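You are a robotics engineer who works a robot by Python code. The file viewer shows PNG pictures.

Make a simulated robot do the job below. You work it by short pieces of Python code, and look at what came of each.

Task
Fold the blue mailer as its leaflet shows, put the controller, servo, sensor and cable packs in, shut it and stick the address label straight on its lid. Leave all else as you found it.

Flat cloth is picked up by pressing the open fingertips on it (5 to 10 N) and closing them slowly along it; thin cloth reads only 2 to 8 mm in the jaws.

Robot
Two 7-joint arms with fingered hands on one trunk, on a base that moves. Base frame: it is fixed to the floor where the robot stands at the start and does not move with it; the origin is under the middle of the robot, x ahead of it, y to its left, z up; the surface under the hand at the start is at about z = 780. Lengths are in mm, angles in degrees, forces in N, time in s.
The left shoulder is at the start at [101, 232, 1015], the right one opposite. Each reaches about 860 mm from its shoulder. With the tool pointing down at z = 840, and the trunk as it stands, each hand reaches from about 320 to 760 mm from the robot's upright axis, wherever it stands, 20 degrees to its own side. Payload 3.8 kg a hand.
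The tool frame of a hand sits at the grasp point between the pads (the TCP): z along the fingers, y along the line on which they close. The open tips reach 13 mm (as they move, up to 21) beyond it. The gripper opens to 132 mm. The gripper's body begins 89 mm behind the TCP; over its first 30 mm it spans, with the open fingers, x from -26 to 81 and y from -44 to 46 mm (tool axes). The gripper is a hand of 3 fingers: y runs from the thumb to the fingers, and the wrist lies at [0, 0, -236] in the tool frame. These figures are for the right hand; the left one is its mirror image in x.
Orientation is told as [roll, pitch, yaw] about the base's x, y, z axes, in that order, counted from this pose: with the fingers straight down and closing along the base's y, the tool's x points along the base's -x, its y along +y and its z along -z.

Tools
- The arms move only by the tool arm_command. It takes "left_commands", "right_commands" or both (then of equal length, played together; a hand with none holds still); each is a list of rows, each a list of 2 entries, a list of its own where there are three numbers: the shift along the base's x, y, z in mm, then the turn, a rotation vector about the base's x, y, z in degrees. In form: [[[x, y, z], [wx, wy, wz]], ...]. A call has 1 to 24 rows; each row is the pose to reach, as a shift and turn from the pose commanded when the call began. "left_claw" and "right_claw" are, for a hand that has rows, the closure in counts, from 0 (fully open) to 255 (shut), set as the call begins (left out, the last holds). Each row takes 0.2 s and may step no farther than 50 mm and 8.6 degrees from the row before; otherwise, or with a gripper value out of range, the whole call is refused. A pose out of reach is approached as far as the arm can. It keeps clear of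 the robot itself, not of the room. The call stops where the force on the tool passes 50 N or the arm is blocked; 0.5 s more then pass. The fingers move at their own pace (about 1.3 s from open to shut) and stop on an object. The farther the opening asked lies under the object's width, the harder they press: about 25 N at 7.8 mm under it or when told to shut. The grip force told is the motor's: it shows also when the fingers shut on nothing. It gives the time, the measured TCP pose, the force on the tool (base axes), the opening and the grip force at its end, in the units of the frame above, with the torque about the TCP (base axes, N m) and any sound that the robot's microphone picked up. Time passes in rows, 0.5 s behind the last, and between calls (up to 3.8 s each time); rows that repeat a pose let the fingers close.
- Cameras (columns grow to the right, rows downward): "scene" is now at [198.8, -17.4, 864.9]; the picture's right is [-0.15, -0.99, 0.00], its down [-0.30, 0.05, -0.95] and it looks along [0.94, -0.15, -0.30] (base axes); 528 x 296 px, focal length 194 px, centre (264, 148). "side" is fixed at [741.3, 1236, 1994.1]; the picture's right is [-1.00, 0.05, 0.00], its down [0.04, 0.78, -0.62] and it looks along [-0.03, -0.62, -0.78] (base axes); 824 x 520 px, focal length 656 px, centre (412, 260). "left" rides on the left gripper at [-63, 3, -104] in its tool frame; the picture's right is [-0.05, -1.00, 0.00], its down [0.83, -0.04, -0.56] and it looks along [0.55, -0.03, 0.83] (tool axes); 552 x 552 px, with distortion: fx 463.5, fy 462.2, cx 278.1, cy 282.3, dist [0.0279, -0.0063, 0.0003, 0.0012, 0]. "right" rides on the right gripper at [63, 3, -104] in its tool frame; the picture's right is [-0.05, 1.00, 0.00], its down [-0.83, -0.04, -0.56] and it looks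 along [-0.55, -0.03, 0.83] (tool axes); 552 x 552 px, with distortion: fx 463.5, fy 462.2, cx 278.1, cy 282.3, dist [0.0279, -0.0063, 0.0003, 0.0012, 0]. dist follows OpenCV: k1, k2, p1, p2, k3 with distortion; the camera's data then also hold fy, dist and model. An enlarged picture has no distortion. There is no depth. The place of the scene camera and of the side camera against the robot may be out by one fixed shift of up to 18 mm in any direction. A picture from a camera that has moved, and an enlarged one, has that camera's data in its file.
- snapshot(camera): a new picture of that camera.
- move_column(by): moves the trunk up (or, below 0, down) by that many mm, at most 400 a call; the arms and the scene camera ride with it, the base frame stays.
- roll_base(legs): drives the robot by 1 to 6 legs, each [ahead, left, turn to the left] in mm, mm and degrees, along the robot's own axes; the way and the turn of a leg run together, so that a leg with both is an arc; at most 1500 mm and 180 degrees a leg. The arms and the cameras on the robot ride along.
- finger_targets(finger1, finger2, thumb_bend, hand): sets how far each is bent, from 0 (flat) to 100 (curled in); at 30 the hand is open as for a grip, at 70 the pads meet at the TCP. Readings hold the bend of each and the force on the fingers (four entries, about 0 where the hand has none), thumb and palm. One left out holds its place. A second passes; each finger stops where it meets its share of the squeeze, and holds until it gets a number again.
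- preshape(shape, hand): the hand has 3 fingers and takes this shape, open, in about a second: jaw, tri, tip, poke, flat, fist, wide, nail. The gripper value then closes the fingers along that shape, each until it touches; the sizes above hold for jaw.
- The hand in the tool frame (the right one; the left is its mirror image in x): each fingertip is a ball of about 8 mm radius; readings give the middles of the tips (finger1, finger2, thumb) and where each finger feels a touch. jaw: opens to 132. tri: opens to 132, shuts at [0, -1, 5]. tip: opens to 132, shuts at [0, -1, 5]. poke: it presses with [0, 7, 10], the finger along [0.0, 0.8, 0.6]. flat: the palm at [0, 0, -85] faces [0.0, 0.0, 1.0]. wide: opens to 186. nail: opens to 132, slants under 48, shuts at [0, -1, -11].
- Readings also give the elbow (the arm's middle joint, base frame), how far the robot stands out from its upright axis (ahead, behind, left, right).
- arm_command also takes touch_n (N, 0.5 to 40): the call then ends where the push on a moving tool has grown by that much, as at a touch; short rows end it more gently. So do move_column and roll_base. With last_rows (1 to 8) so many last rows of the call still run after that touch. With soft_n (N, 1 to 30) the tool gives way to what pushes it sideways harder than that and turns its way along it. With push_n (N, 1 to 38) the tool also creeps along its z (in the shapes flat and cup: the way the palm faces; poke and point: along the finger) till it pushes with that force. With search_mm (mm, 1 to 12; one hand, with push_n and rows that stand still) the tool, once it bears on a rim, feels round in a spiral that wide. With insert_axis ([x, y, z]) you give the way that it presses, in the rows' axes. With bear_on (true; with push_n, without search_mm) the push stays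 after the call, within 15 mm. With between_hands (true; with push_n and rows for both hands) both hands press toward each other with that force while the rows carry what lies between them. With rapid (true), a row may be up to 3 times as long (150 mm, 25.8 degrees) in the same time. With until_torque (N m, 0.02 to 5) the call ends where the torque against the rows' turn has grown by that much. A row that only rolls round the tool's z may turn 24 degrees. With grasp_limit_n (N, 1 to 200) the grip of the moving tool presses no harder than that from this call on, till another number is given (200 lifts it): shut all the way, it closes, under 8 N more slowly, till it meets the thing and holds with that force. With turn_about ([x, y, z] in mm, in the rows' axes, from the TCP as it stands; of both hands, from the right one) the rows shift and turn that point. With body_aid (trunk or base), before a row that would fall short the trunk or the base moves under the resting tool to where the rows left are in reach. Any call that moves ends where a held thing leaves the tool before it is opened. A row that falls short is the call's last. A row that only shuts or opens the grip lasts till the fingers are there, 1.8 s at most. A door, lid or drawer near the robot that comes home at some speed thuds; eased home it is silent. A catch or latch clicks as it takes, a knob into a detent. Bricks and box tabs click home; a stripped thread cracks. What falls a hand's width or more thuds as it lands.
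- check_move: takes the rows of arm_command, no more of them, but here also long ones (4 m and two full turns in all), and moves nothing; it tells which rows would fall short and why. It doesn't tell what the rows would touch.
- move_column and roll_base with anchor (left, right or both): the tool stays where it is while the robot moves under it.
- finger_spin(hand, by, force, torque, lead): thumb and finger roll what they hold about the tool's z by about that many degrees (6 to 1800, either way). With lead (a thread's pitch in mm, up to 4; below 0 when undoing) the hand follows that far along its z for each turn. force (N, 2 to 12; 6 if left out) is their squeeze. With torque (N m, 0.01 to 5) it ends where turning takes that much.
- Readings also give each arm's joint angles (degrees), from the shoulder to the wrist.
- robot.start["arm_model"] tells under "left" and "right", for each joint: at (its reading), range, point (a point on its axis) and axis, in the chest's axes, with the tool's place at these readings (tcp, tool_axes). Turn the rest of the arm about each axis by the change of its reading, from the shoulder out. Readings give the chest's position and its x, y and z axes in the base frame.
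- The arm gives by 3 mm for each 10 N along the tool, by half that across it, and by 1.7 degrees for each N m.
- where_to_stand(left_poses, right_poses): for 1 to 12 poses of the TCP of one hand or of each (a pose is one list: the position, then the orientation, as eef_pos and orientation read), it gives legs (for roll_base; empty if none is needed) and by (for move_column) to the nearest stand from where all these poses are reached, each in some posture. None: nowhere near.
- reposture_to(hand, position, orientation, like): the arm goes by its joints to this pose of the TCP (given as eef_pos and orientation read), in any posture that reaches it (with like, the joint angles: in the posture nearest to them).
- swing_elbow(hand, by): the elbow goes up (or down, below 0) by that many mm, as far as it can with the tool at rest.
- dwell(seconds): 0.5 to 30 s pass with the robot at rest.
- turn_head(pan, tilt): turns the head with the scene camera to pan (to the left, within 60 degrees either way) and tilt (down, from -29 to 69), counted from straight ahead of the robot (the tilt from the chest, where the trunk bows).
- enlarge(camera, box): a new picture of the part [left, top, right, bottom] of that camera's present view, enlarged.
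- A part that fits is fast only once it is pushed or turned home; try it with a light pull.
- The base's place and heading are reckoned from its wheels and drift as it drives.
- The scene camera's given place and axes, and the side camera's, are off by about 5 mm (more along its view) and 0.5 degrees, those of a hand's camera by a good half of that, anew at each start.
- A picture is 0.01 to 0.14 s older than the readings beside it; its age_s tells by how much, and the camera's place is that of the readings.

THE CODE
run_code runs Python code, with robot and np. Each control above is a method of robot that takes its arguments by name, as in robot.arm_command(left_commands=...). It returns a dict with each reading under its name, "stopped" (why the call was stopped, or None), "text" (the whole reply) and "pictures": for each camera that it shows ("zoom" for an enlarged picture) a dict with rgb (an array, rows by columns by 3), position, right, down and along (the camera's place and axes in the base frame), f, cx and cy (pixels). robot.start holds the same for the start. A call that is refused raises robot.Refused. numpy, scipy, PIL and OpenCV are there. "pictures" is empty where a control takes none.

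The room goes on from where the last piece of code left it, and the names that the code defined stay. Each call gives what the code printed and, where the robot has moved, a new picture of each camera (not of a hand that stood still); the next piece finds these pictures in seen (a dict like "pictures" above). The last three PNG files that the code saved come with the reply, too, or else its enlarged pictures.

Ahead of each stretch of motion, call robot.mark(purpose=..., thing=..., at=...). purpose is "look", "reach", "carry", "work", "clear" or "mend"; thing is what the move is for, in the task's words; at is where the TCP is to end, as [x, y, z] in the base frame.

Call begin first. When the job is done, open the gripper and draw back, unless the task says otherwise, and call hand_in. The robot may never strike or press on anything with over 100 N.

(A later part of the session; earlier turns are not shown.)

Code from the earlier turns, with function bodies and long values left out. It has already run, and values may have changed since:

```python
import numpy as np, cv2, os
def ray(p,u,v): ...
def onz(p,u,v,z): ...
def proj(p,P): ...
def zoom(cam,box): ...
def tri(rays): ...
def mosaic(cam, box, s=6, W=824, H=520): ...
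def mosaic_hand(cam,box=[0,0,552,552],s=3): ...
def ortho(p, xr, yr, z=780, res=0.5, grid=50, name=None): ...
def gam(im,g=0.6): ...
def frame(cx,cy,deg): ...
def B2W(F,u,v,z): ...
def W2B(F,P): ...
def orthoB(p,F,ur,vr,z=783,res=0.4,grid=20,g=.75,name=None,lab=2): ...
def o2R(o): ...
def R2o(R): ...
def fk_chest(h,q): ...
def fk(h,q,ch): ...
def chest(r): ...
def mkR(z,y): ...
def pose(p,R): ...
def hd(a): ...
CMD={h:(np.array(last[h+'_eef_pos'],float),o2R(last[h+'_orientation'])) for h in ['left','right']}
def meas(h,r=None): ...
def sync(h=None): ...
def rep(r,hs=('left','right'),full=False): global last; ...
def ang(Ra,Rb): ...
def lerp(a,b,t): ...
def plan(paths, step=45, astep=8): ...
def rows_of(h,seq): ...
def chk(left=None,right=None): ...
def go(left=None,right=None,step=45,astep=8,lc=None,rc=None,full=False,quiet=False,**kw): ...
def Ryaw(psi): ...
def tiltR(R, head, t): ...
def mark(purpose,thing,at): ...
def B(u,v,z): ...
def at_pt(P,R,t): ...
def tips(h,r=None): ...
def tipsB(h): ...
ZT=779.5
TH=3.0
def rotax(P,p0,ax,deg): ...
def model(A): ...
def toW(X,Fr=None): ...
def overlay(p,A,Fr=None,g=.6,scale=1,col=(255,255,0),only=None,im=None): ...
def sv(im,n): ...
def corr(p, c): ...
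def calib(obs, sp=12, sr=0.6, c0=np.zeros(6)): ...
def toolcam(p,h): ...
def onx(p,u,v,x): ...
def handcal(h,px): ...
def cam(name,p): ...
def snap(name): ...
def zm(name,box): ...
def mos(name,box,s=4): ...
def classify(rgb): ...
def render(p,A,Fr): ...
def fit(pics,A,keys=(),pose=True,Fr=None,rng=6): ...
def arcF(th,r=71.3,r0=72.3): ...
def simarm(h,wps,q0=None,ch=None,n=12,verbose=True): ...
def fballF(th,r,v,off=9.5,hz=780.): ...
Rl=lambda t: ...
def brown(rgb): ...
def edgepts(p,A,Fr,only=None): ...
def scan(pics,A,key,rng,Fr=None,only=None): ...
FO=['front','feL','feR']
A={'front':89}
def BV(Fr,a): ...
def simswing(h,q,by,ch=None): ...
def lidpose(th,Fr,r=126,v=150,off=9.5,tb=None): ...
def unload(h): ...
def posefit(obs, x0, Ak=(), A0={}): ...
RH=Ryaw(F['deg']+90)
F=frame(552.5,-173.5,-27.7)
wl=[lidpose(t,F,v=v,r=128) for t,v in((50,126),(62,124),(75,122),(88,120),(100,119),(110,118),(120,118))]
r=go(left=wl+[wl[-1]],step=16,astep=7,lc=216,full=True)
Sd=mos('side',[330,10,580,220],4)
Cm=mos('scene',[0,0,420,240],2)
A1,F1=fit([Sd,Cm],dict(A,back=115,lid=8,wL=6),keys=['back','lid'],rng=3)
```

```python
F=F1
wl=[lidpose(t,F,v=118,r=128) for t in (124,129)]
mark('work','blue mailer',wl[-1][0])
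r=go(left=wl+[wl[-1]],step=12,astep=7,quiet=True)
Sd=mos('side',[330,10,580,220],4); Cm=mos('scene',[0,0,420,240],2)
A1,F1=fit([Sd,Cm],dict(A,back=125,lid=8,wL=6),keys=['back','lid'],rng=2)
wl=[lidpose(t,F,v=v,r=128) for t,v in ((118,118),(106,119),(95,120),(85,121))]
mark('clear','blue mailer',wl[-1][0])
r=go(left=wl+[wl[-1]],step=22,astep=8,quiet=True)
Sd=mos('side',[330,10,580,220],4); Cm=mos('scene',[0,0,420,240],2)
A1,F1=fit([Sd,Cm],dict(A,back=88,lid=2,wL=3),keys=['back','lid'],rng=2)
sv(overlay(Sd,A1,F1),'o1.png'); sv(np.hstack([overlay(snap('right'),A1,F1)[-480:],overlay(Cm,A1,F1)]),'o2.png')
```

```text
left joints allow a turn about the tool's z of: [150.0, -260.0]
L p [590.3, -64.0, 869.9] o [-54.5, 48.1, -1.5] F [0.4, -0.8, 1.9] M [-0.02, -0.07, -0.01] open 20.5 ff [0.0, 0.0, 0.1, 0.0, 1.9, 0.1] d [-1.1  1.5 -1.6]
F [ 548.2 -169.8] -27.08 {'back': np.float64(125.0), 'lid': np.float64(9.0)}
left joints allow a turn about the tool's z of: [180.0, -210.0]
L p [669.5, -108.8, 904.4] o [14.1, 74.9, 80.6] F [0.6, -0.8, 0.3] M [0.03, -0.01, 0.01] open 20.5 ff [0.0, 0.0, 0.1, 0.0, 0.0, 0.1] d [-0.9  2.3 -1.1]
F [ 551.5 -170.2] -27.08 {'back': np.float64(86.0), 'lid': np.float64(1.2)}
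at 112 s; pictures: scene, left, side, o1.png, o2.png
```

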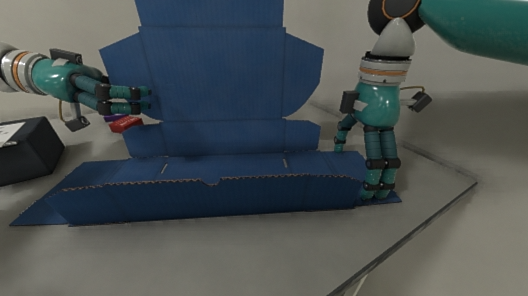

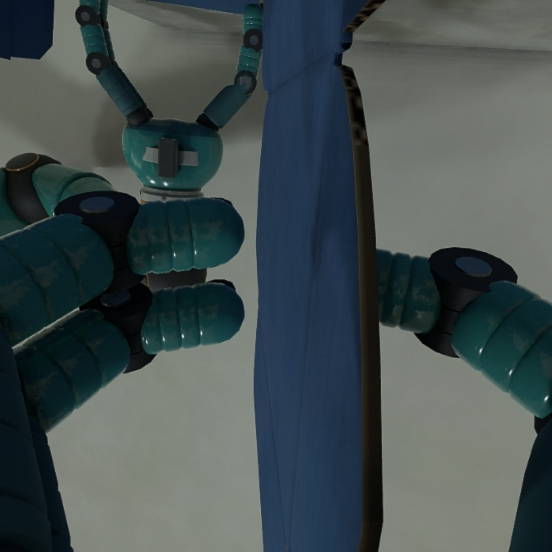

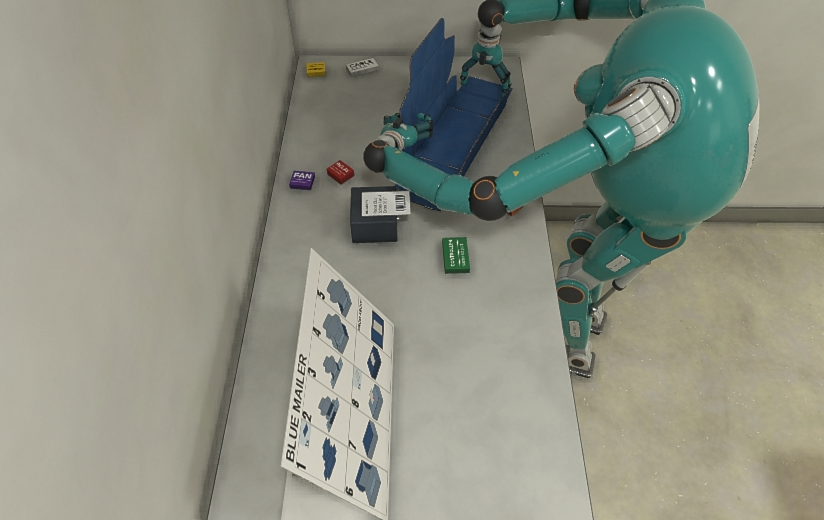

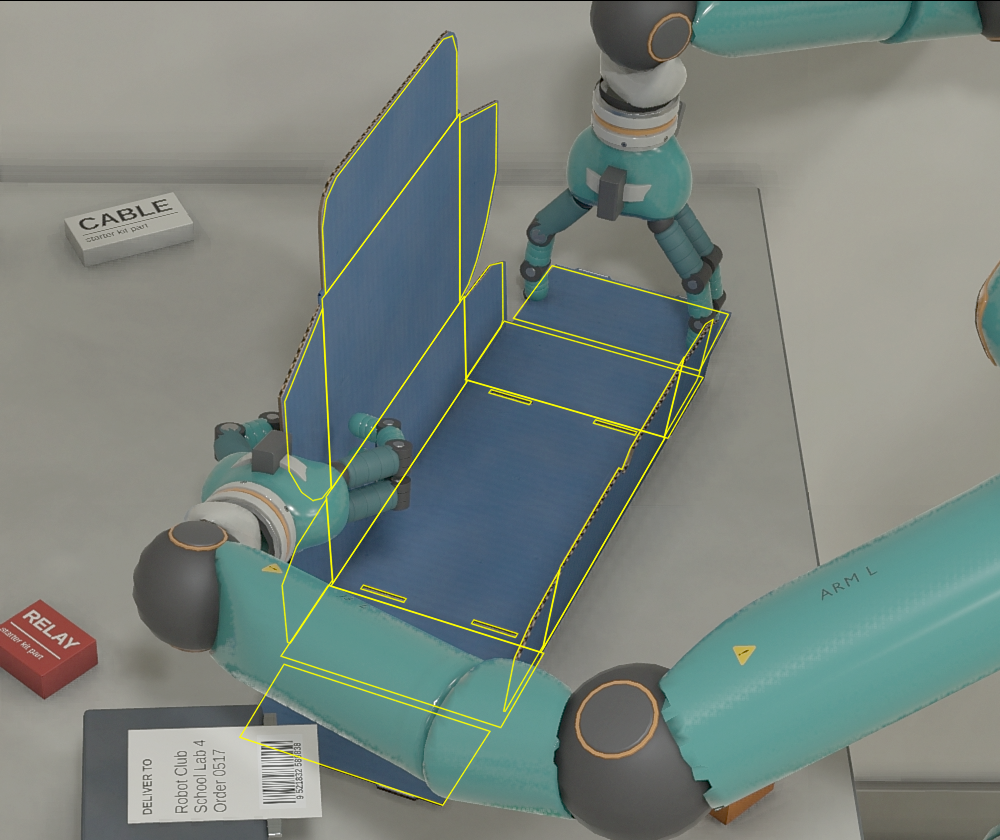

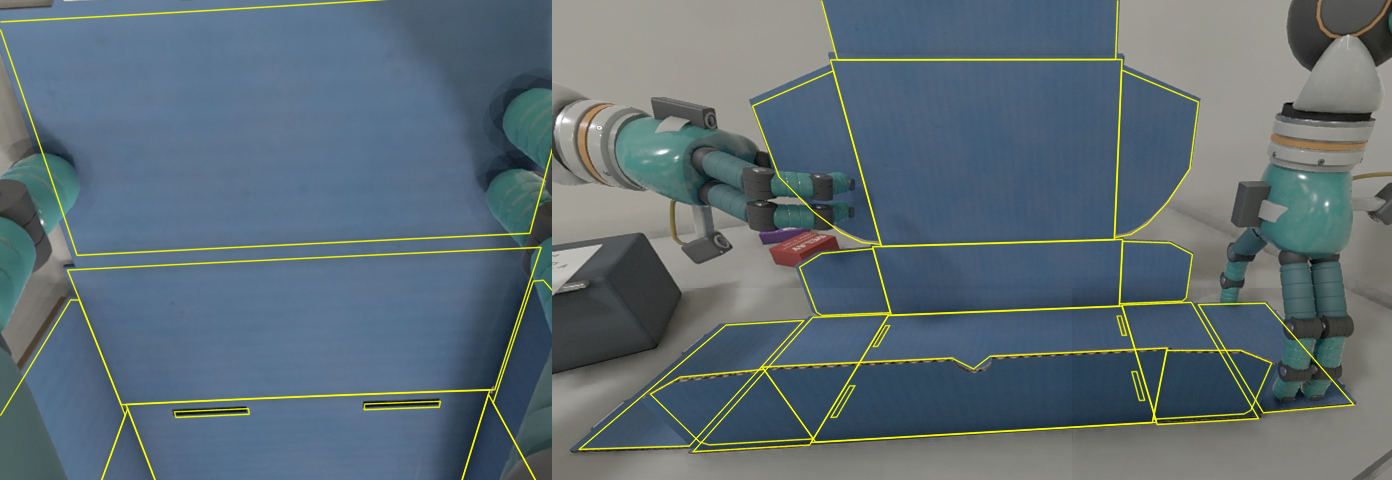

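```python
import inspect
_m=model
def model(A):
    g=lambda k:A.get(k,0.)
    zc=ZT+TH/2; zh=ZT+TH
    def P(l): return np.array([[a,b,zc] for a,b in l],float)
    def H(u,v): return np.array([u,v,zh])
    out={}
    out['base']=P([(-76,120),(76,120),(76,-120),(-76,-120)])
    fr=lambda X:rotax(X,H(-76,0),[0,1,0],g('front'))
    bk=lambda X:rotax(X,H(76,0),[0,-1,0],g('back'))
    ld=lambda X:bk(rotax(X,H(150,0),[0,-1,0],g('lid')))
    out['front']=fr(P([(-76,117),(-151,117),(-151,11),(-141,0),(-151,-11),(-151,-117),(-76,-117)]))
    out['back']=bk(P([(76,117),(150,117),(150,-117),(76,-117)]))
    out['lid']=ld(P([(150,109),(298,109),(298,-109),(150,-109)]))
    out['tuck']=ld(rotax(P([(298,104),(345,104),(360,97),(366,82),(366,-82),(360,-97),(345,-104),(298,-104)]),H(298,0),[0,-1,0],g('tuck')))
    for s,n in((1,'L'),(-1,'R')):
        S_=lambda l:P([(a,s*b) for a,b in l]); ax=[s,0,0]
        out['fe'+n]=fr(rotax(S_([(-80,117),(-80,184),(-84,188),(-133,188),(-146,164),(-149,117)]),H(0,117*s),ax,g('fe'+n)))
        out['be'+n]=bk(rotax(S_([(79,117),(79,184),(83,188),(132,188),(145,164),(148,117)]),H(0,117*s),ax,g('be'+n)))
        out['w'+n]=ld(rotax(S_([(152,109),(155,125),(165,140),(185,157),(215,174),(268,174),(291,109)]),H(0,109*s),ax,g('w'+n)))
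        so=lambda X:rotax(X,H(0,120*s),ax,g('s'+n))
        out['s'+n]=so(S_([(-78,120),(-78,195),(78,195),(78,120)]))
        X=S_([(-73,201),(-70.5,273),(70.5,273),(73,201)])
        out['i'+n]=so(rotax(rotax(X,H(0,201*s),ax,g('i'+n)/2),H(0,195*s),ax,g('i'+n)/2))
        out['slotf'+n]=S_([(-56,111.5),(-56,115.5),(-24.5,115.5),(-24.5,111.5)])+[0,0,TH/2]
        out['slotb'+n]=S_([(56,111.5),(56,115.5),(24.5,115.5),(24.5,111.5)])+[0,0,TH/2]
    return out
A1,F1=fit([Sd,Cm],dict(A,back=86,lid=1,wL=1),keys=['back','lid'],rng=2,Fr=F1); F=F1; A=A1
scan([Sd,Cm],A,'front',(75,100),only=FO)
def earpose(s,v,z,tilt,yaw=0):
    return (B(0,s*v,z),tiltR(Ryaw(F['deg']+90-s*yaw),F['deg']+90*s,tilt))
p,R=CMD['left']
w1=[(p-80*R[:,2]-8*F['u'],R)]
w2=[earpose(1,222,880,40),earpose(1,205,826,20)]
simarm('left',w1+w2+[earpose(1,160,824,20),earpose(1,85,838,25,10)]); chk(left=w1+w2)
mark('reach','blue mailer',w2[-1][0])
go(left=w1,step=30,quiet=True)
rep(robot.preshape(shape='wide',hand='left'),['left'],True)
r=go(left=w2,step=25,lc=0,quiet=True,full=True); print(tipsB('left'))
Sd=mos('side',[330,10,580,220],4); sv(overlay(Sd,A),'o1.png')
```

```text
F [ 550.5 -169. ] -27.08 {'back': np.float64(86.0), 'lid': np.float64(1.2)}
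front [(np.float64(86.0), 395, 29), (np.float64(85.0), 156, 0)]
left err 0.0 0.0 q [ 58.  55. -38.  61. -38.  77.   2.] elbow [ 532.  321. 1029.] wrist [788. 171. 989.]
left err 0.0 0.0 q [ 61.  72. -49.  90. -61.  68.  17.] elbow [ 523.  386. 1097.] wrist [ 721.  164. 1061.]
left err 0.0 0.0 q [ 69.  67. -61.  96. -84.  69.  37.] elbow [ 544.  347. 1098.] wrist [ 681.   85. 1048.]
left err 0.0 0.0 q [ 71.  62. -62.  97. -87.  68.  44.] elbow [ 553.  321. 1090.] wrist [ 660.   45. 1046.]
left err 0.0 0.0 q [ 74.  55. -62.  98. -88.  67.  40.] elbow [ 560.  284. 1078.] wrist [ 635.   -4. 1052.]
chk: every row is in reach
left joints allow a turn about the tool's z of: [180.0, -190.0]
L p [695.6, -36.5, 923.5] o [14.0, 74.9, 80.5] F [0.4, 0.5, -0.1] M [-0.03, 0.03, 0.0] open 20.5 ff [0.0, 0.0, 0.1, 0.1, 0.1, 0.1] d [ 0.8  0.5 -3.1]
L p [695.6, -36.4, 923.5] o [14.0, 74.9, 80.5] F [0.8, 0.1, -0.4] M [-0.03, 0.03, 0.0] open 185.4 ff [0.0, 0.0, 0.1, 0.0, 0.1, 0.0] d [ 0.8  0.6 -3.1]
   tips [[-12.2, 101.0, -12.0], [12.2, 101.9, -12.5], [0.4, -100.8, -14.3]] bend [4.0, 3.0, 0.0] q [58.3, 54.0, -37.6, 60.1, -37.6, 78.1, 0.7] elbow [533.2, 317.4, 1025.7]
left joints allow a turn about the tool's z of: [200.0, -130.0]
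L p [645.5, 13.2, 826.2] o [-0.1, 20.2, 63.0] F [0.5, -0.1, -0.4] M [0.05, -0.04, 0.03] open 185.9 ff [0.0, 0.1, 0.0, 0.0, 0.0, 0.1] d [ 1.7 -0.3  0.2]
   tips [[-12.0, 101.4, -14.0], [12.3, 102.3, -11.3], [0.0, -102.2, -16.3]] bend [2.0, 2.0, 0.0] q [69.0, 66.6, -60.3, 95.6, -84.1, 68.6, 36.8] elbow [547.1, 346.5, 1095.4]
[[ -99.8  221.4  835. ]
 [-100.6  197.6  840.9]
 [ 103.8  211.3  841.7]]
at 117 s; pictures: scene, left, side, o1.png
```

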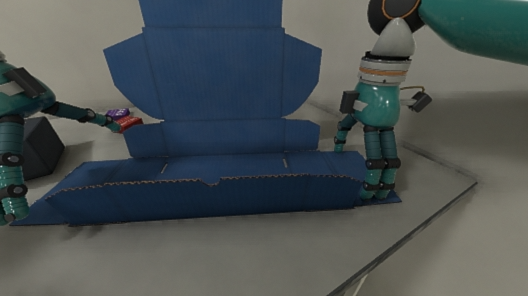

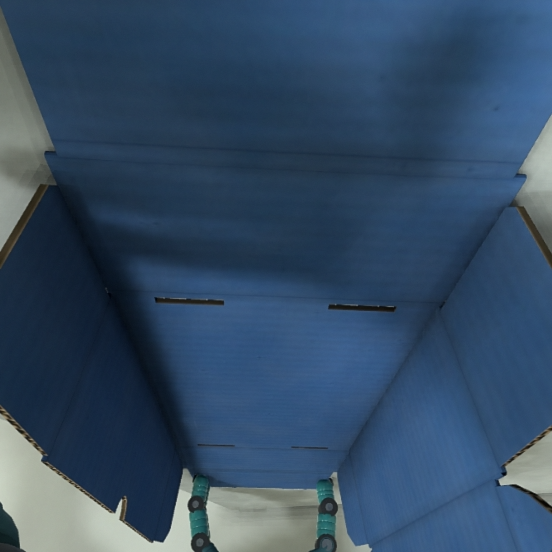

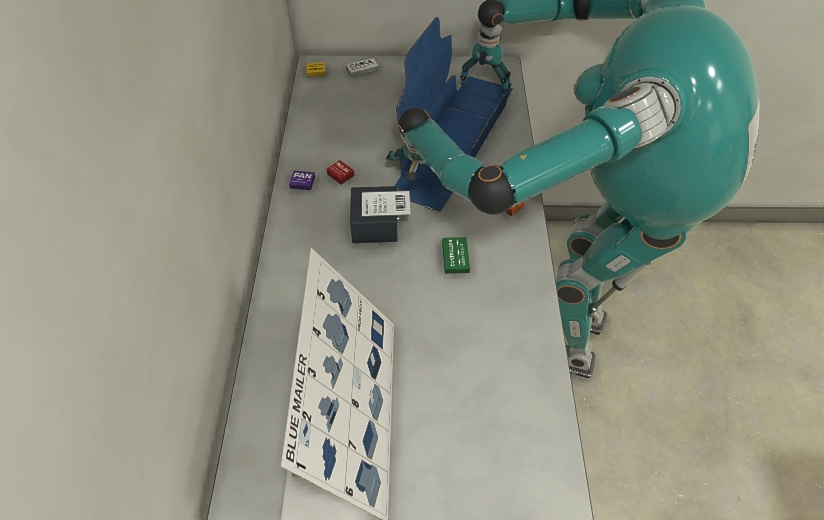

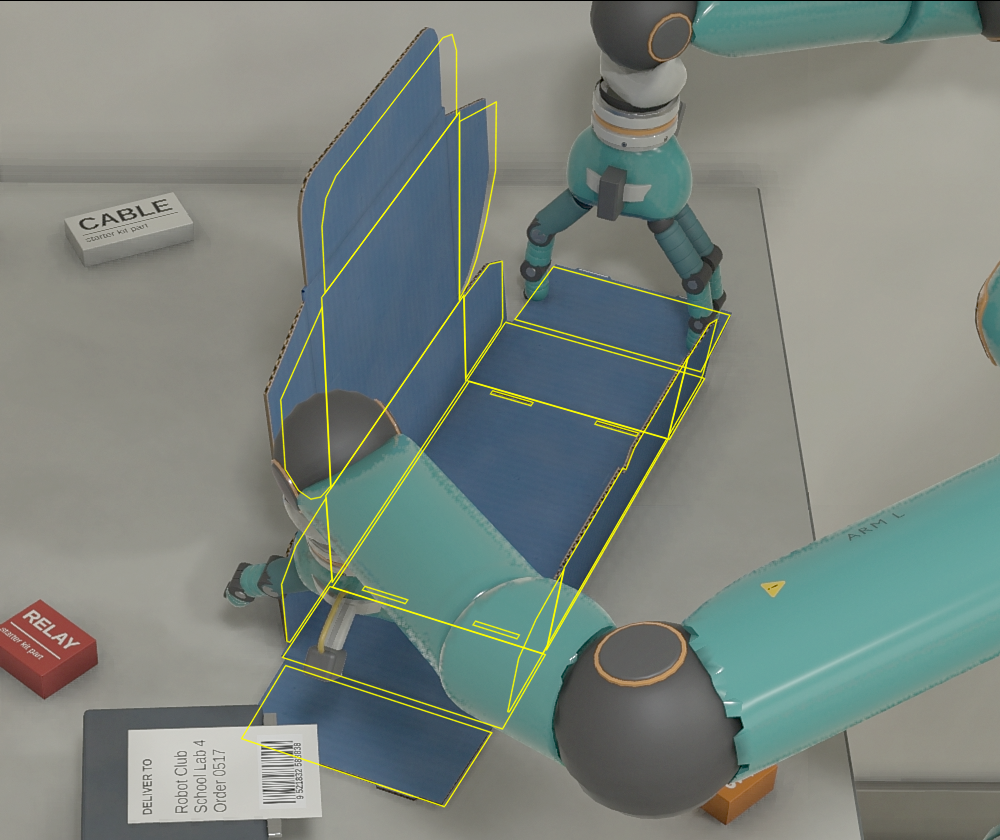

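```python
Cm=mos('scene',[0,0,420,240],2); Lp=snap('left')
A1,F1=fit([Sd,Cm],dict(A,back=83,lid=0),keys=['back','lid'],rng=1)
scan([Sd,Cm,Lp],A1,'front',(70,100),only=FO,Fr=F1); scan([Sd,Cm,Lp],A1,'back',(70,100),only=['back','beL','beR'],Fr=F1)
sv(overlay(Lp,A1,F1,scale=1.6),'o1.png')
```

```text
F [ 550.5 -170. ] -27.08 {'back': np.float64(84.0), 'lid': np.float64(0.0)}
front [(np.float64(86.0), 283, 17), (np.float64(85.0), 182, 1), (np.float64(83.0), 305, 57)]
back [(np.float64(84.0), 80, 65), (np.float64(83.0), 0, 0), (np.float64(73.0), 156, 3)]
at 117 s; pictures: o1.png
```

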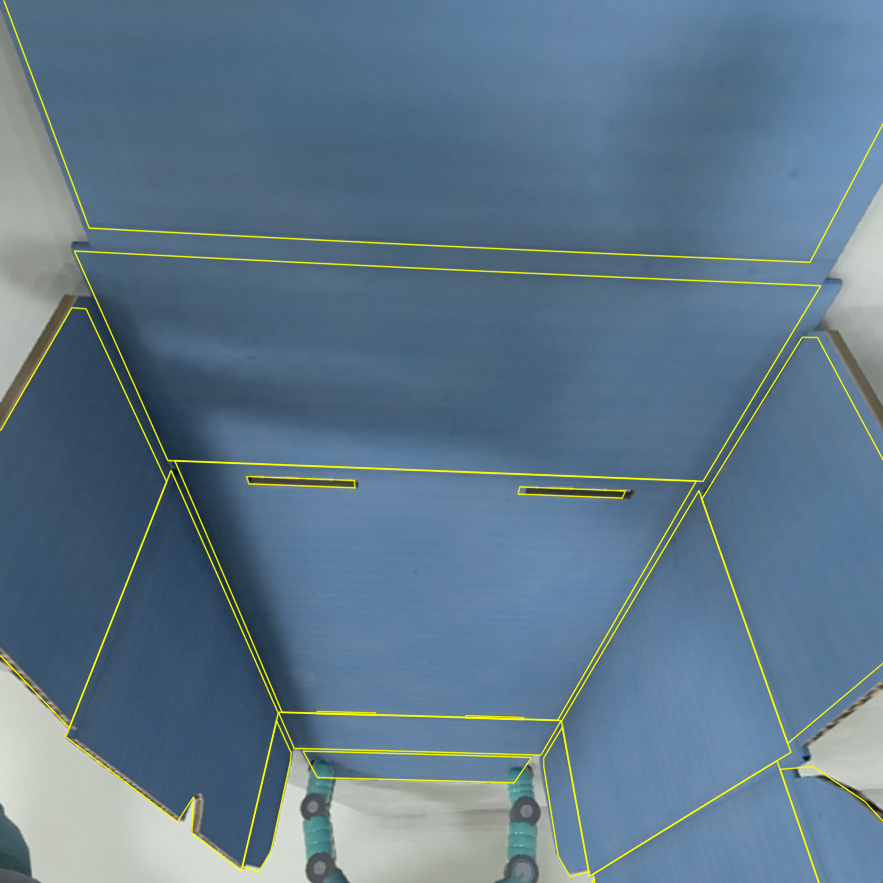

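```python
F=frame(551.3,-170,-27.1); A.update(back=83.5,lid=0,front=85,wL=1)
mark('work','blue mailer',earpose(1,150,838,22,6)[0])
r=go(left=[earpose(1,160,823,20)],step=15,quiet=True)
w=[earpose(1,v,z,t,y) for v,z,t,y in ((160,827,20,0),(160,833,20,1),(159,838,20,2),(157,841,21,3),(155,841,22,5),(152,840,23,6),(148,839,24,8))]
r=go(left=w,lc=190,full=True); print(tipsB('left'))
Lp=snap('left'); Sd=mos('side',[380,60,560,220],5); Cm=mos('scene',[0,60,260,240],3)
A.update(feL=60,beL=60)
scan([Sd,Cm,Lp],A,'feL',(30,100),only=['feL']); scan([Sd,Cm,Lp],A,'beL',(30,100),only=['beL'])
sv(overlay(Cm,A),'o1.png')
```

```text
left joints allow a turn about the tool's z of: [210.0, -130.0]
L p [623.3, -27.6, 820.9] o [0.0, 20.2, 63.0] F [0.8, -0.2, 1.0] M [-0.04, 0.03, 0.03] open 185.9 ff [0.0, 0.4, 0.0, 0.0, 0.5, 0.0] d [-0.9 -0.  -2.1]
left joints allow a turn about the tool's z of: [200.0, -140.0]
L p [617.8, -36.7, 838.9] o [-3.9, 23.9, 54.3] F [0.8, 3.2, 0.8] M [-0.06, 0.0, 0.17] open 150.2 ff [0.1, 0.8, 0.1, 0.0, 3.2, 0.0] d [-0.9  1.5 -0.1]
   tips [[-11.5, 74.4, 4.1], [12.4, 72.8, 5.2], [0.5, -91.8, -7.3]] bend [30.0, 31.0, 0.0] q [70.2, 62.2, -59.2, 97.5, -84.7, 67.3, 34.4] elbow [551.6, 323.8, 1086.9]
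R p [449.2, -379.0, 794.6] o [0.7, 0.1, 62.7] F [1.4, -4.7, 29.7] M [0.43, 0.91, 0.27] open 113.3 ff [10.9, 10.3, 0.0, 0.0, 8.1, 0.0] d [ 0.8 -2.4 10.6]
   tips [[12.6, 66.5, 5.6], [-12.1, 67.5, 4.5], [0.2, -63.4, 3.5]] bend [34.0, 34.0, 36.0] q [55.9, 48.4, -38.9, 98.8, 62.3, -99.4, -128.6] elbow [171.5, -476.3, 998.8]
[[-73.6 166.7 825.9]
 [-75.3 144.5 834.7]
 [ 89.3 140.3 851.5]]
feL [(np.float64(30.0), 0, 0), (np.float64(30.0), 2, 0), (np.float64(30.0), 109, 60)]
beL [(np.float64(37.0), 101, 51), (np.float64(59.0), 3, 0), (np.float64(30.0), 0, 0)]
at 121 s; pictures: scene, left, side, o1.png
```

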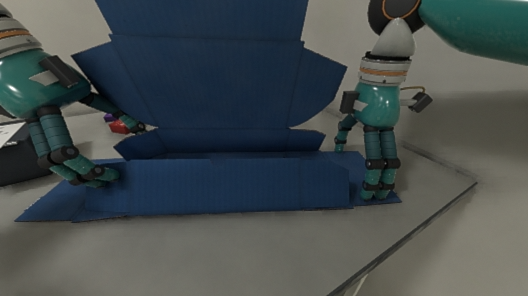

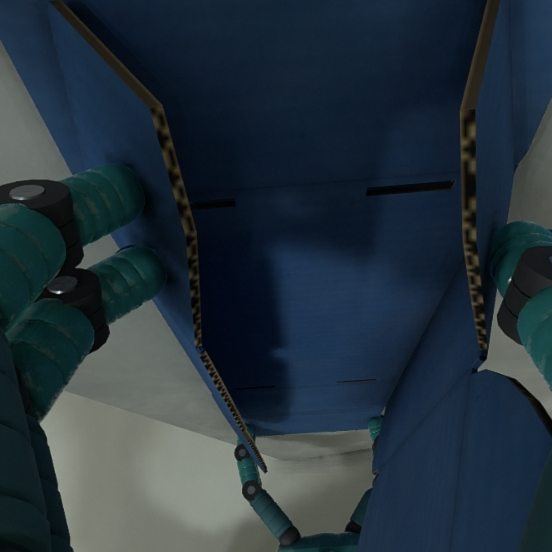

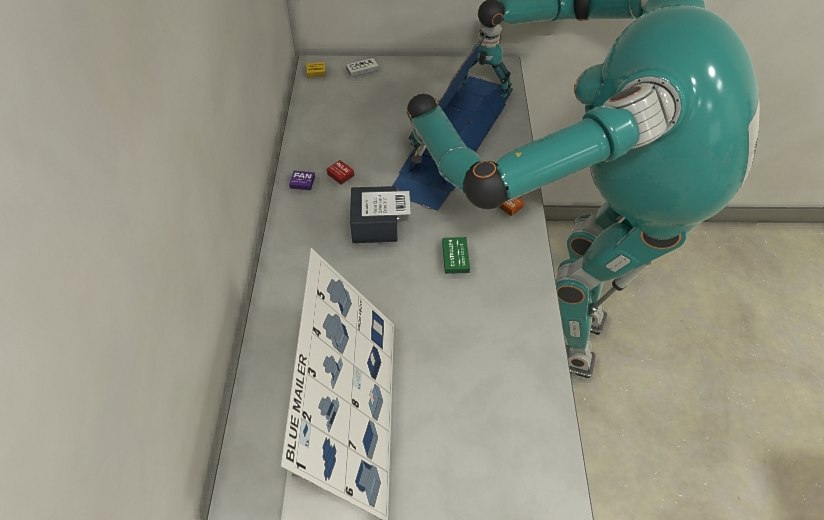

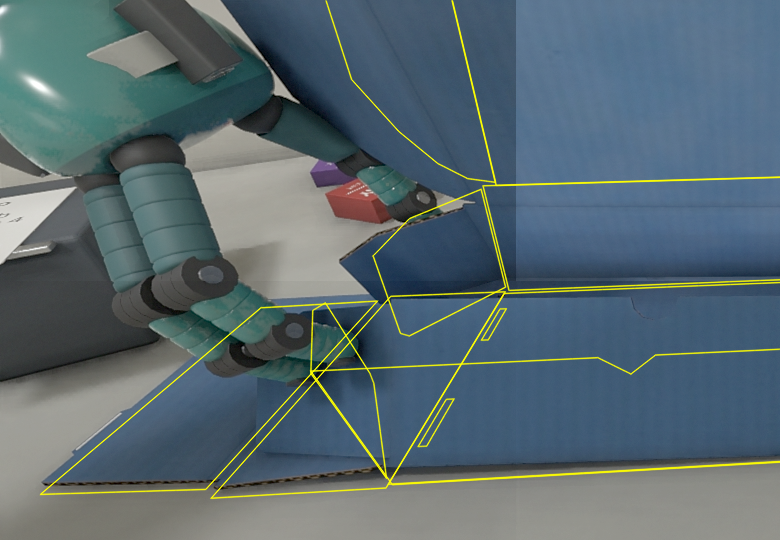

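```python
r=robot.snapshot(camera='left'); print([k for k in r.keys()])
r=robot.dwell(seconds=0.5); rep(r,full=True); print(tipsB('left'))
Sd=mos('side',[330,10,580,220],4); Cm=mos('scene',[0,0,420,240],2)
A1,F1=fit([Sd,Cm],dict(A,back=112,lid=0,front=112,feL=15,beL=15),keys=['back','lid','beL'],rng=4)
Lp=snap('left'); A1['front']=scan([Sd,Cm,Lp],A1,'front',(90,135),only=['front','feR'],Fr=F1)
A1['feL']=scan([Sd,Cm,Lp],A1,'feL',(0,70),only=['feL'],Fr=F1);scan([Sd,Cm,Lp],A1,'beL',(0,70),only=['beL'],Fr=F1)
sv(np.hstack([overlay(Lp,A1,F1)[:480],overlay(Cm,A1,F1)]),'o1.png'); sv(overlay(Sd,A1,F1),'o2.png')
```

```text
['stopped', 'text', 'taken', 'pictures']
L p [618.1, -39.0, 838.9] o [-3.8, 24.3, 54.3] F [1.3, 0.0, 3.4] M [-0.09, 0.04, 0.07] open 80.0 ff [2.1, 1.0, 0.0, 0.1, 4.4, 0.9] d [-0.6 -0.8 -0.1]
   tips [[-11.0, 45.0, 4.5], [11.4, 42.4, 4.3], [0.1, -63.2, 3.5]] bend [48.0, 49.0, 40.0] q [70.2, 62.2, -59.1, 97.7, -84.6, 67.3, 34.4] elbow [551.6, 323.8, 1086.9]
R p [449.0, -379.1, 794.5] o [0.6, 0.1, 62.2] F [1.4, -3.4, 29.4] M [0.41, 0.89, 0.02] open 113.3 ff [11.0, 10.3, 0.1, 0.1, 8.3, 0.1] d [ 0.6 -2.5 10.5]
   tips [[12.6, 66.5, 5.6], [-12.1, 67.5, 4.5], [0.2, -63.4, 3.5]] bend [34.0, 34.0, 36.0] q [55.9, 48.3, -38.8, 98.8, 62.3, -99.5, -128.2] elbow [171.5, -476.3, 998.8]
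[[-43.3 160.6 827.6]
 [-43.8 140.2 837.1]
 [ 62.4 137.8 839.6]]
F [ 551.3 -174. ] -28.43 {'back': np.float64(112.0), 'lid': np.float64(-2.2), 'beL': np.float64(11.2)}
front [(np.float64(123.0), 0, 0), (np.float64(118.0), 0, 0), (np.float64(123.0), 30, 0)]
feL [(np.float64(0.0), 0, 0), (np.float64(23.0), 0, 0), (np.float64(13.0), 232, 9)]
beL [(np.float64(15.0), 168, 16), (np.float64(0.0), 0, 0), (np.float64(19.0), 646, 126)]
at 122 s; pictures: scene, side, o1.png, o2.png
```

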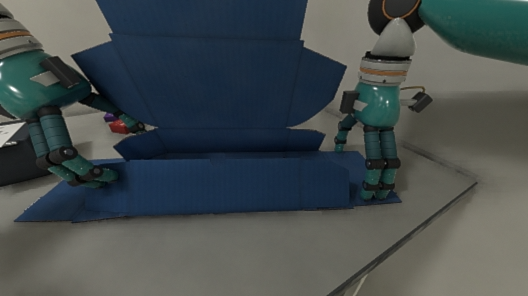

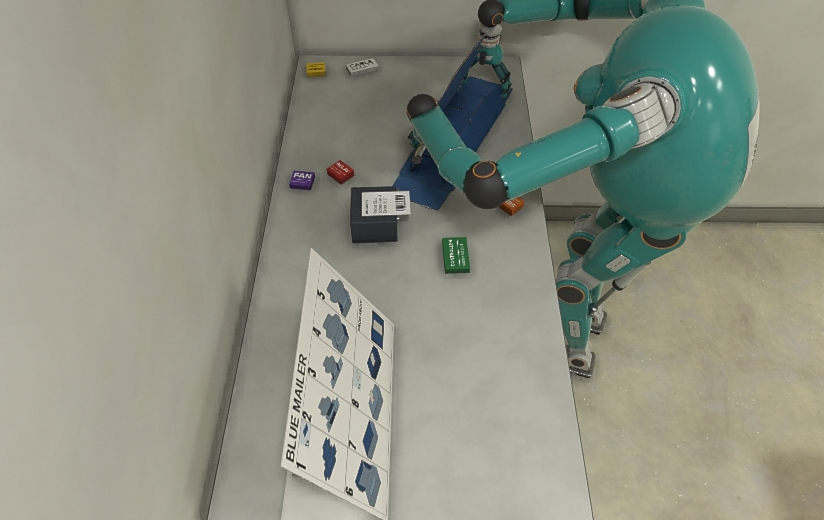

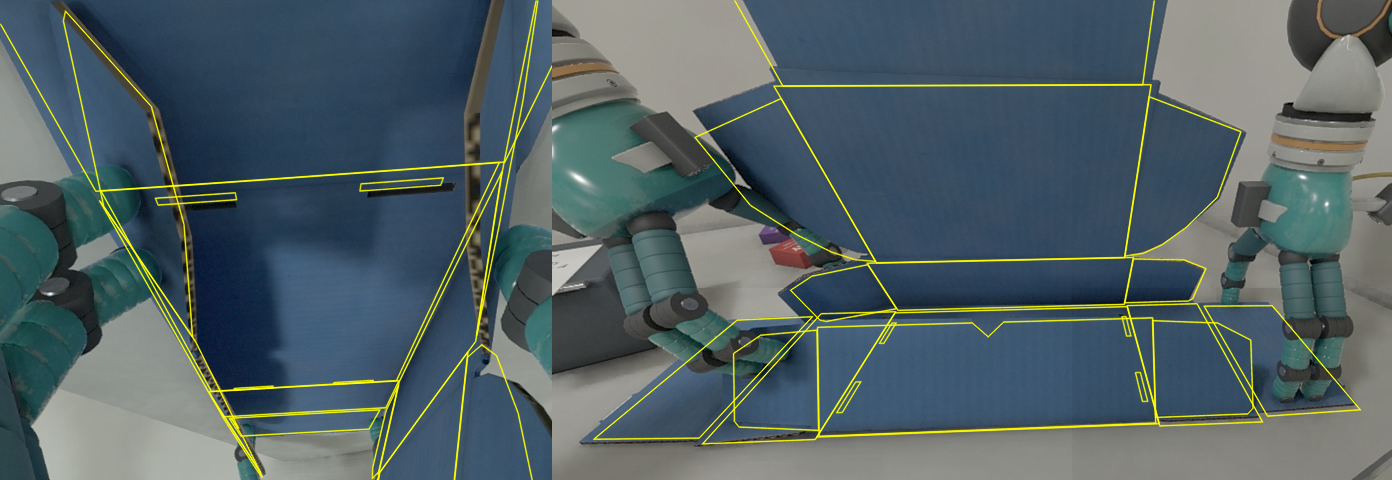

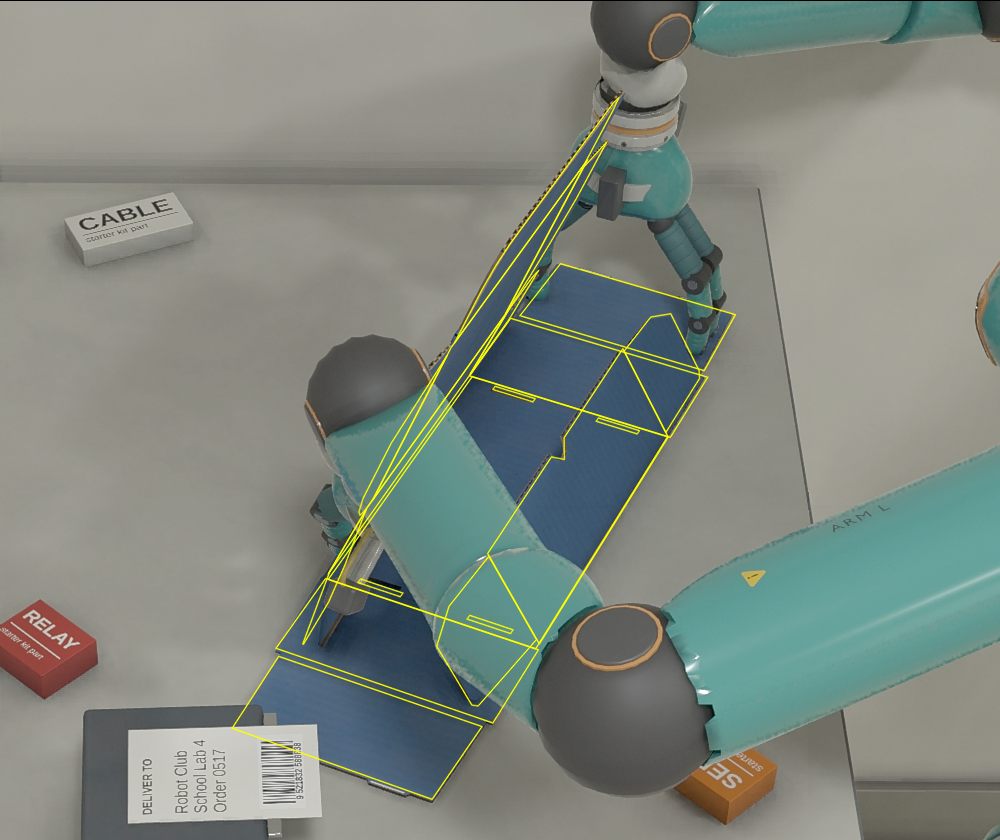

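```python
mark('mend','blue mailer',earpose(1,225,825,25)[0])
rep(robot.preshape(shape='jaw',hand='left'),['left'],True)
r=go(left=[earpose(1,175,838,24,4),earpose(1,222,830,25,0)],step=16,quiet=True)
Sd=mos('side',[330,10,580,220],4); Cm=mos('scene',[0,0,420,240],2); Lp=snap('left')
A1,F1=fit([Sd,Cm],dict(A,back=85,lid=0,front=86,feL=2,beL=2),keys=['back','lid'],rng=3)
A1['front']=scan([Sd,Cm,Lp],A1,'front',(75,110),only=['front','feR'],Fr=F1)
scan([Sd,Cm,Lp],A1,'feL',(-10,40),only=['feL'],Fr=F1);scan([Sd,Cm,Lp],A1,'beL',(-10,40),only=['beL'],Fr=F1)
sv(np.hstack([overlay(Lp,A1,F1)[-480:],overlay(Cm,A1,F1)]),'o1.png'); sv(overlay(Sd,A1,F1),'o2.png')
```

```text
L p [617.9, -37.7, 839.0] o [-3.6, 24.2, 54.4] F [1.2, 1.6, -0.2] M [-0.04, 0.09, 0.07] open 130.3 ff [0.4, 0.0, 0.1, 0.1, 1.8, 0.1] d [-0.8  0.5  0. ]
   tips [[-11.6, 70.3, 5.7], [12.5, 73.4, 5.8], [-0.2, -75.2, 4.1]] bend [32.0, 30.0, 31.0] q [70.1, 62.2, -59.2, 97.6, -84.5, 67.3, 34.4] elbow [551.6, 323.8, 1086.9]
left joints allow a turn about the tool's z of: [200.0, -140.0]
L p [650.0, 29.0, 829.2] o [-0.3, 25.3, 62.9] F [-0.2, 0.1, -0.1] M [0.01, -0.03, -0.01] open 131.3 ff [0.0, 0.1, 0.0, 0.0, 0.0, 0.0] d [-2.4  1.4 -0.8]
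F [ 552.8 -170.8] -27.85 {'back': np.float64(82.0), 'lid': np.float64(-0.4)}
front [(np.float64(93.0), 219, 7), (np.float64(92.0), 4, 0), (np.float64(76.0), 56, 14)]
feL [(np.float64(3.0), 6, 0), (np.float64(-10.0), 0, 0), (np.float64(4.0), 358, 8)]
beL [(np.float64(23.0), 100, 15), (np.float64(39.0), 0, 0), (np.float64(-10.0), 0, 0)]
at 124 s; pictures: scene, left, side, o1.png, o2.png
```

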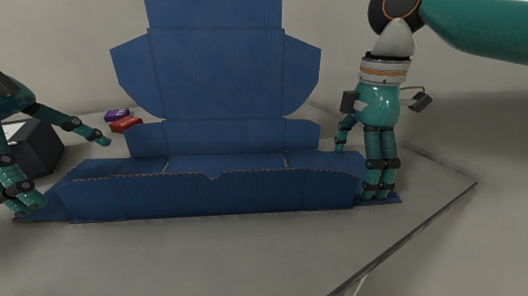

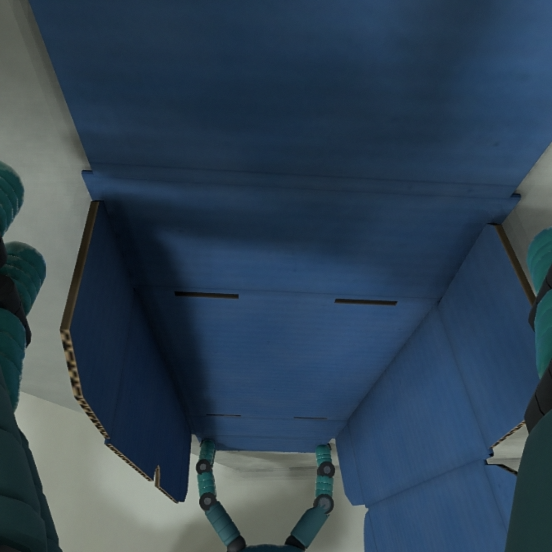

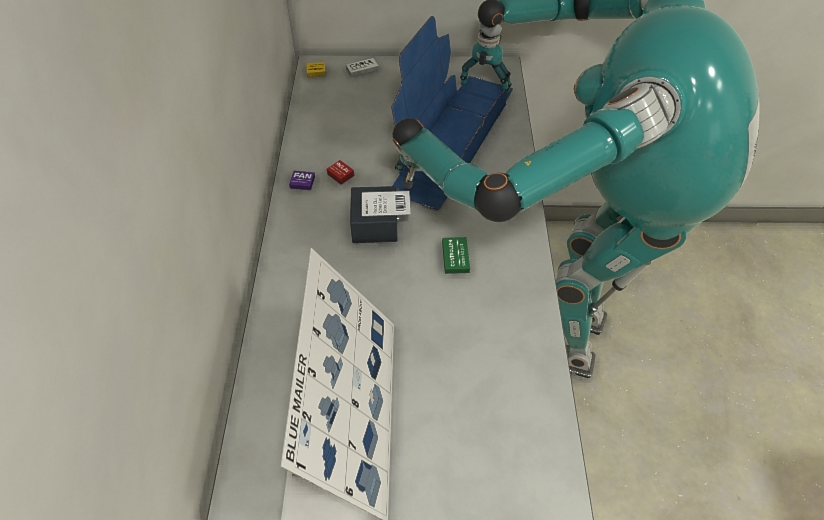

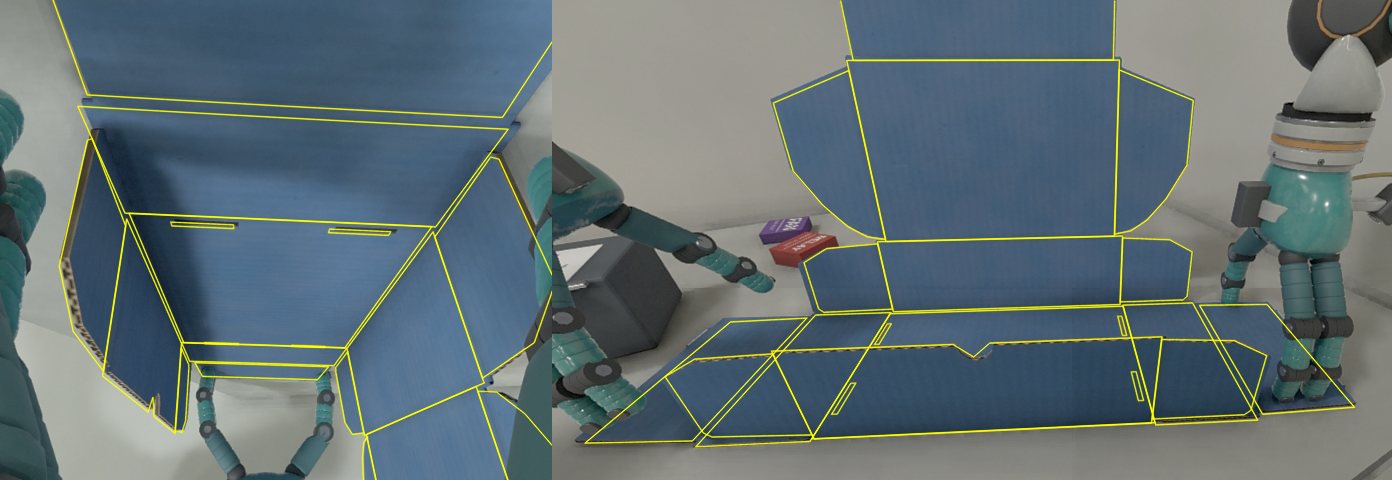

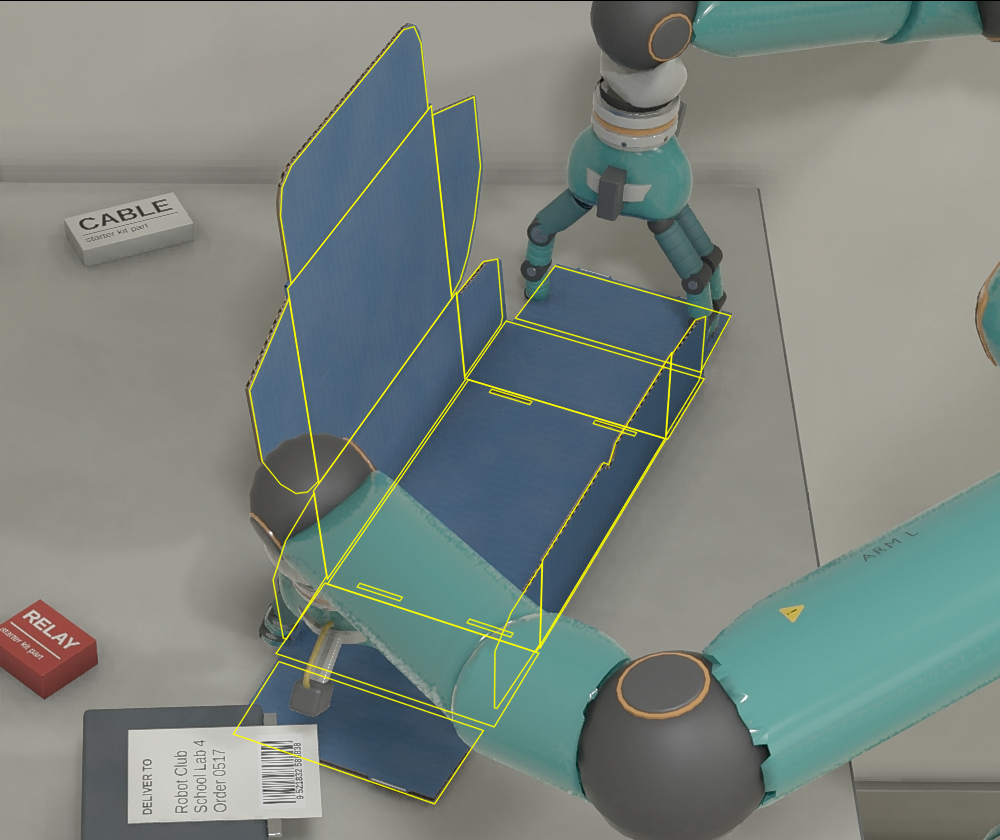

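```python
F=frame(552.5,-170.5,-27.7); A=dict(front=92,back=83,feL=3)
def earball(which,s,phi,wall,rho=57,h=17,off=8):
    k=1 if which=='b' else -1; zh=ZT+TH
    X=np.array([k*(76+h),s*(117+rho),ZT-off])
    X=rotax(X,np.array([0,117*s,zh]),[s,0,0],phi)
    return rotax(X,np.array([76*k,0,zh]),[0,-k,0],wall)
def earhand(hand,which,s,phi,wall,tilt,yaw=0,dv=0,**kw):
    R=tiltR(Ryaw(F['deg']+90+yaw*s),F['deg']+90*s,tilt)
    if which=='b': t=np.array([0,-15.5,4])
    else: t=np.array([12*np.sign(-s*(R[:,0]@F['v'])),15.5,5.2])
    X=earball(which,s,phi,wall,**kw)+[0,s*dv,0]
    return at_pt(B(*X),R,t)
def ballB(w,t): return W2B(F,w[0]+w[1]@np.array(t)).round()
w0=[earhand('left','b',1,-5,83,25,dv=45,h=30),earhand('left','b',1,-5,83,25,dv=15),earhand('left','b',1,-4,83,25)]
w1=[earhand('left','b',1,p,86,t,y,h=h) for p,t,y,h in ((10,25,0,16),(25,25,0,16),(40,26,2,16),(55,27,4,16),(70,29,7,17),(85,31,10,18),(100,33,13,19),(112,35,15,20),(123,36,17,20),(132,37,18,20))]
print([ballB(w,[0,-15.5,4]) for w in w0+w1]); simarm('left',[w0[-1],w1[-1]]); chk(left=w0+w1)
mark('work','blue mailer',w1[-1][0])
go(left=w0,step=[18,18,8],lc=226,quiet=True)
r=go(left=w1[:6],step=16,quiet=True,full=True)
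Lp=snap('left'); Sd=mos('side',[380,60,560,220],5); Cm=mos('scene',[0,60,260,240],3)
A['beL']=85; print(tipsB('left')); sv(overlay(Cm,A),'o1.png');sv(overlay(Lp,A,scale=1.4),'o2.png')
```

```text
[array([ 95., 218., 810.]), array([ 94., 188., 797.]), array([ 93., 173., 798.]), array([ 78., 175., 798.]), array([ 63., 173., 799.]), array([ 49., 168., 800.]), array([ 37., 159., 801.]), array([ 28., 147., 803.]), array([ 22., 133., 804.]), array([ 19., 118., 806.]), array([ 21., 106., 806.]), array([ 24.,  95., 806.]), array([ 28.,  87., 806.])]
left err 0.0 0.0 q [ 73.  51. -60.  69. -81.  71.  23.] elbow [ 560.  264. 1065.] wrist [ 749.   37. 1015.]
left err 0.0 0.0 q [ 66.  54. -58.  89. -79.  60.  51.] elbow [ 547.  294. 1045.] wrist [ 670.   25. 1001.]
chk: every row is in reach
left joints allow a turn about the tool's z of: [190.0, -150.0]
L p [701.4, -51.4, 801.6] o [-0.3, 25.2, 62.2] F [-0.7, 0.6, 2.5] M [0.05, 0.03, 0.0] open 19.6 ff [1.8, 0.0, 0.0, 0.0, 0.1, 0.0] d [-0.9  0.3  0.4]
left joints allow a turn about the tool's z of: [210.0, -130.0]
L p [617.6, -57.9, 807.3] o [5.9, 30.9, 74.1] F [0.3, -0.8, 0.7] M [0.02, -0.01, 0.01] open 12.0 ff [0.0, 0.0, 0.0, 0.0, 0.8, 0.0] d [-2.2 -1.9 -1.9]
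   tips [[-12.0, 15.5, 6.7], [12.1, 16.4, 5.6], [0.1, -14.6, 4.2]] bend [65.0, 65.0, 67.0] q [67.1, 58.8, -60.0, 91.3, -79.8, 61.3, 43.8] elbow [547.4, 317.5, 1064.3]
[[-12.  134.2 796.8]
 [ -8.7 114.4 810.2]
 [ 19.7 129.9 802.5]]
at 128 s; pictures: scene, left, side, o1.png, o2.png
```

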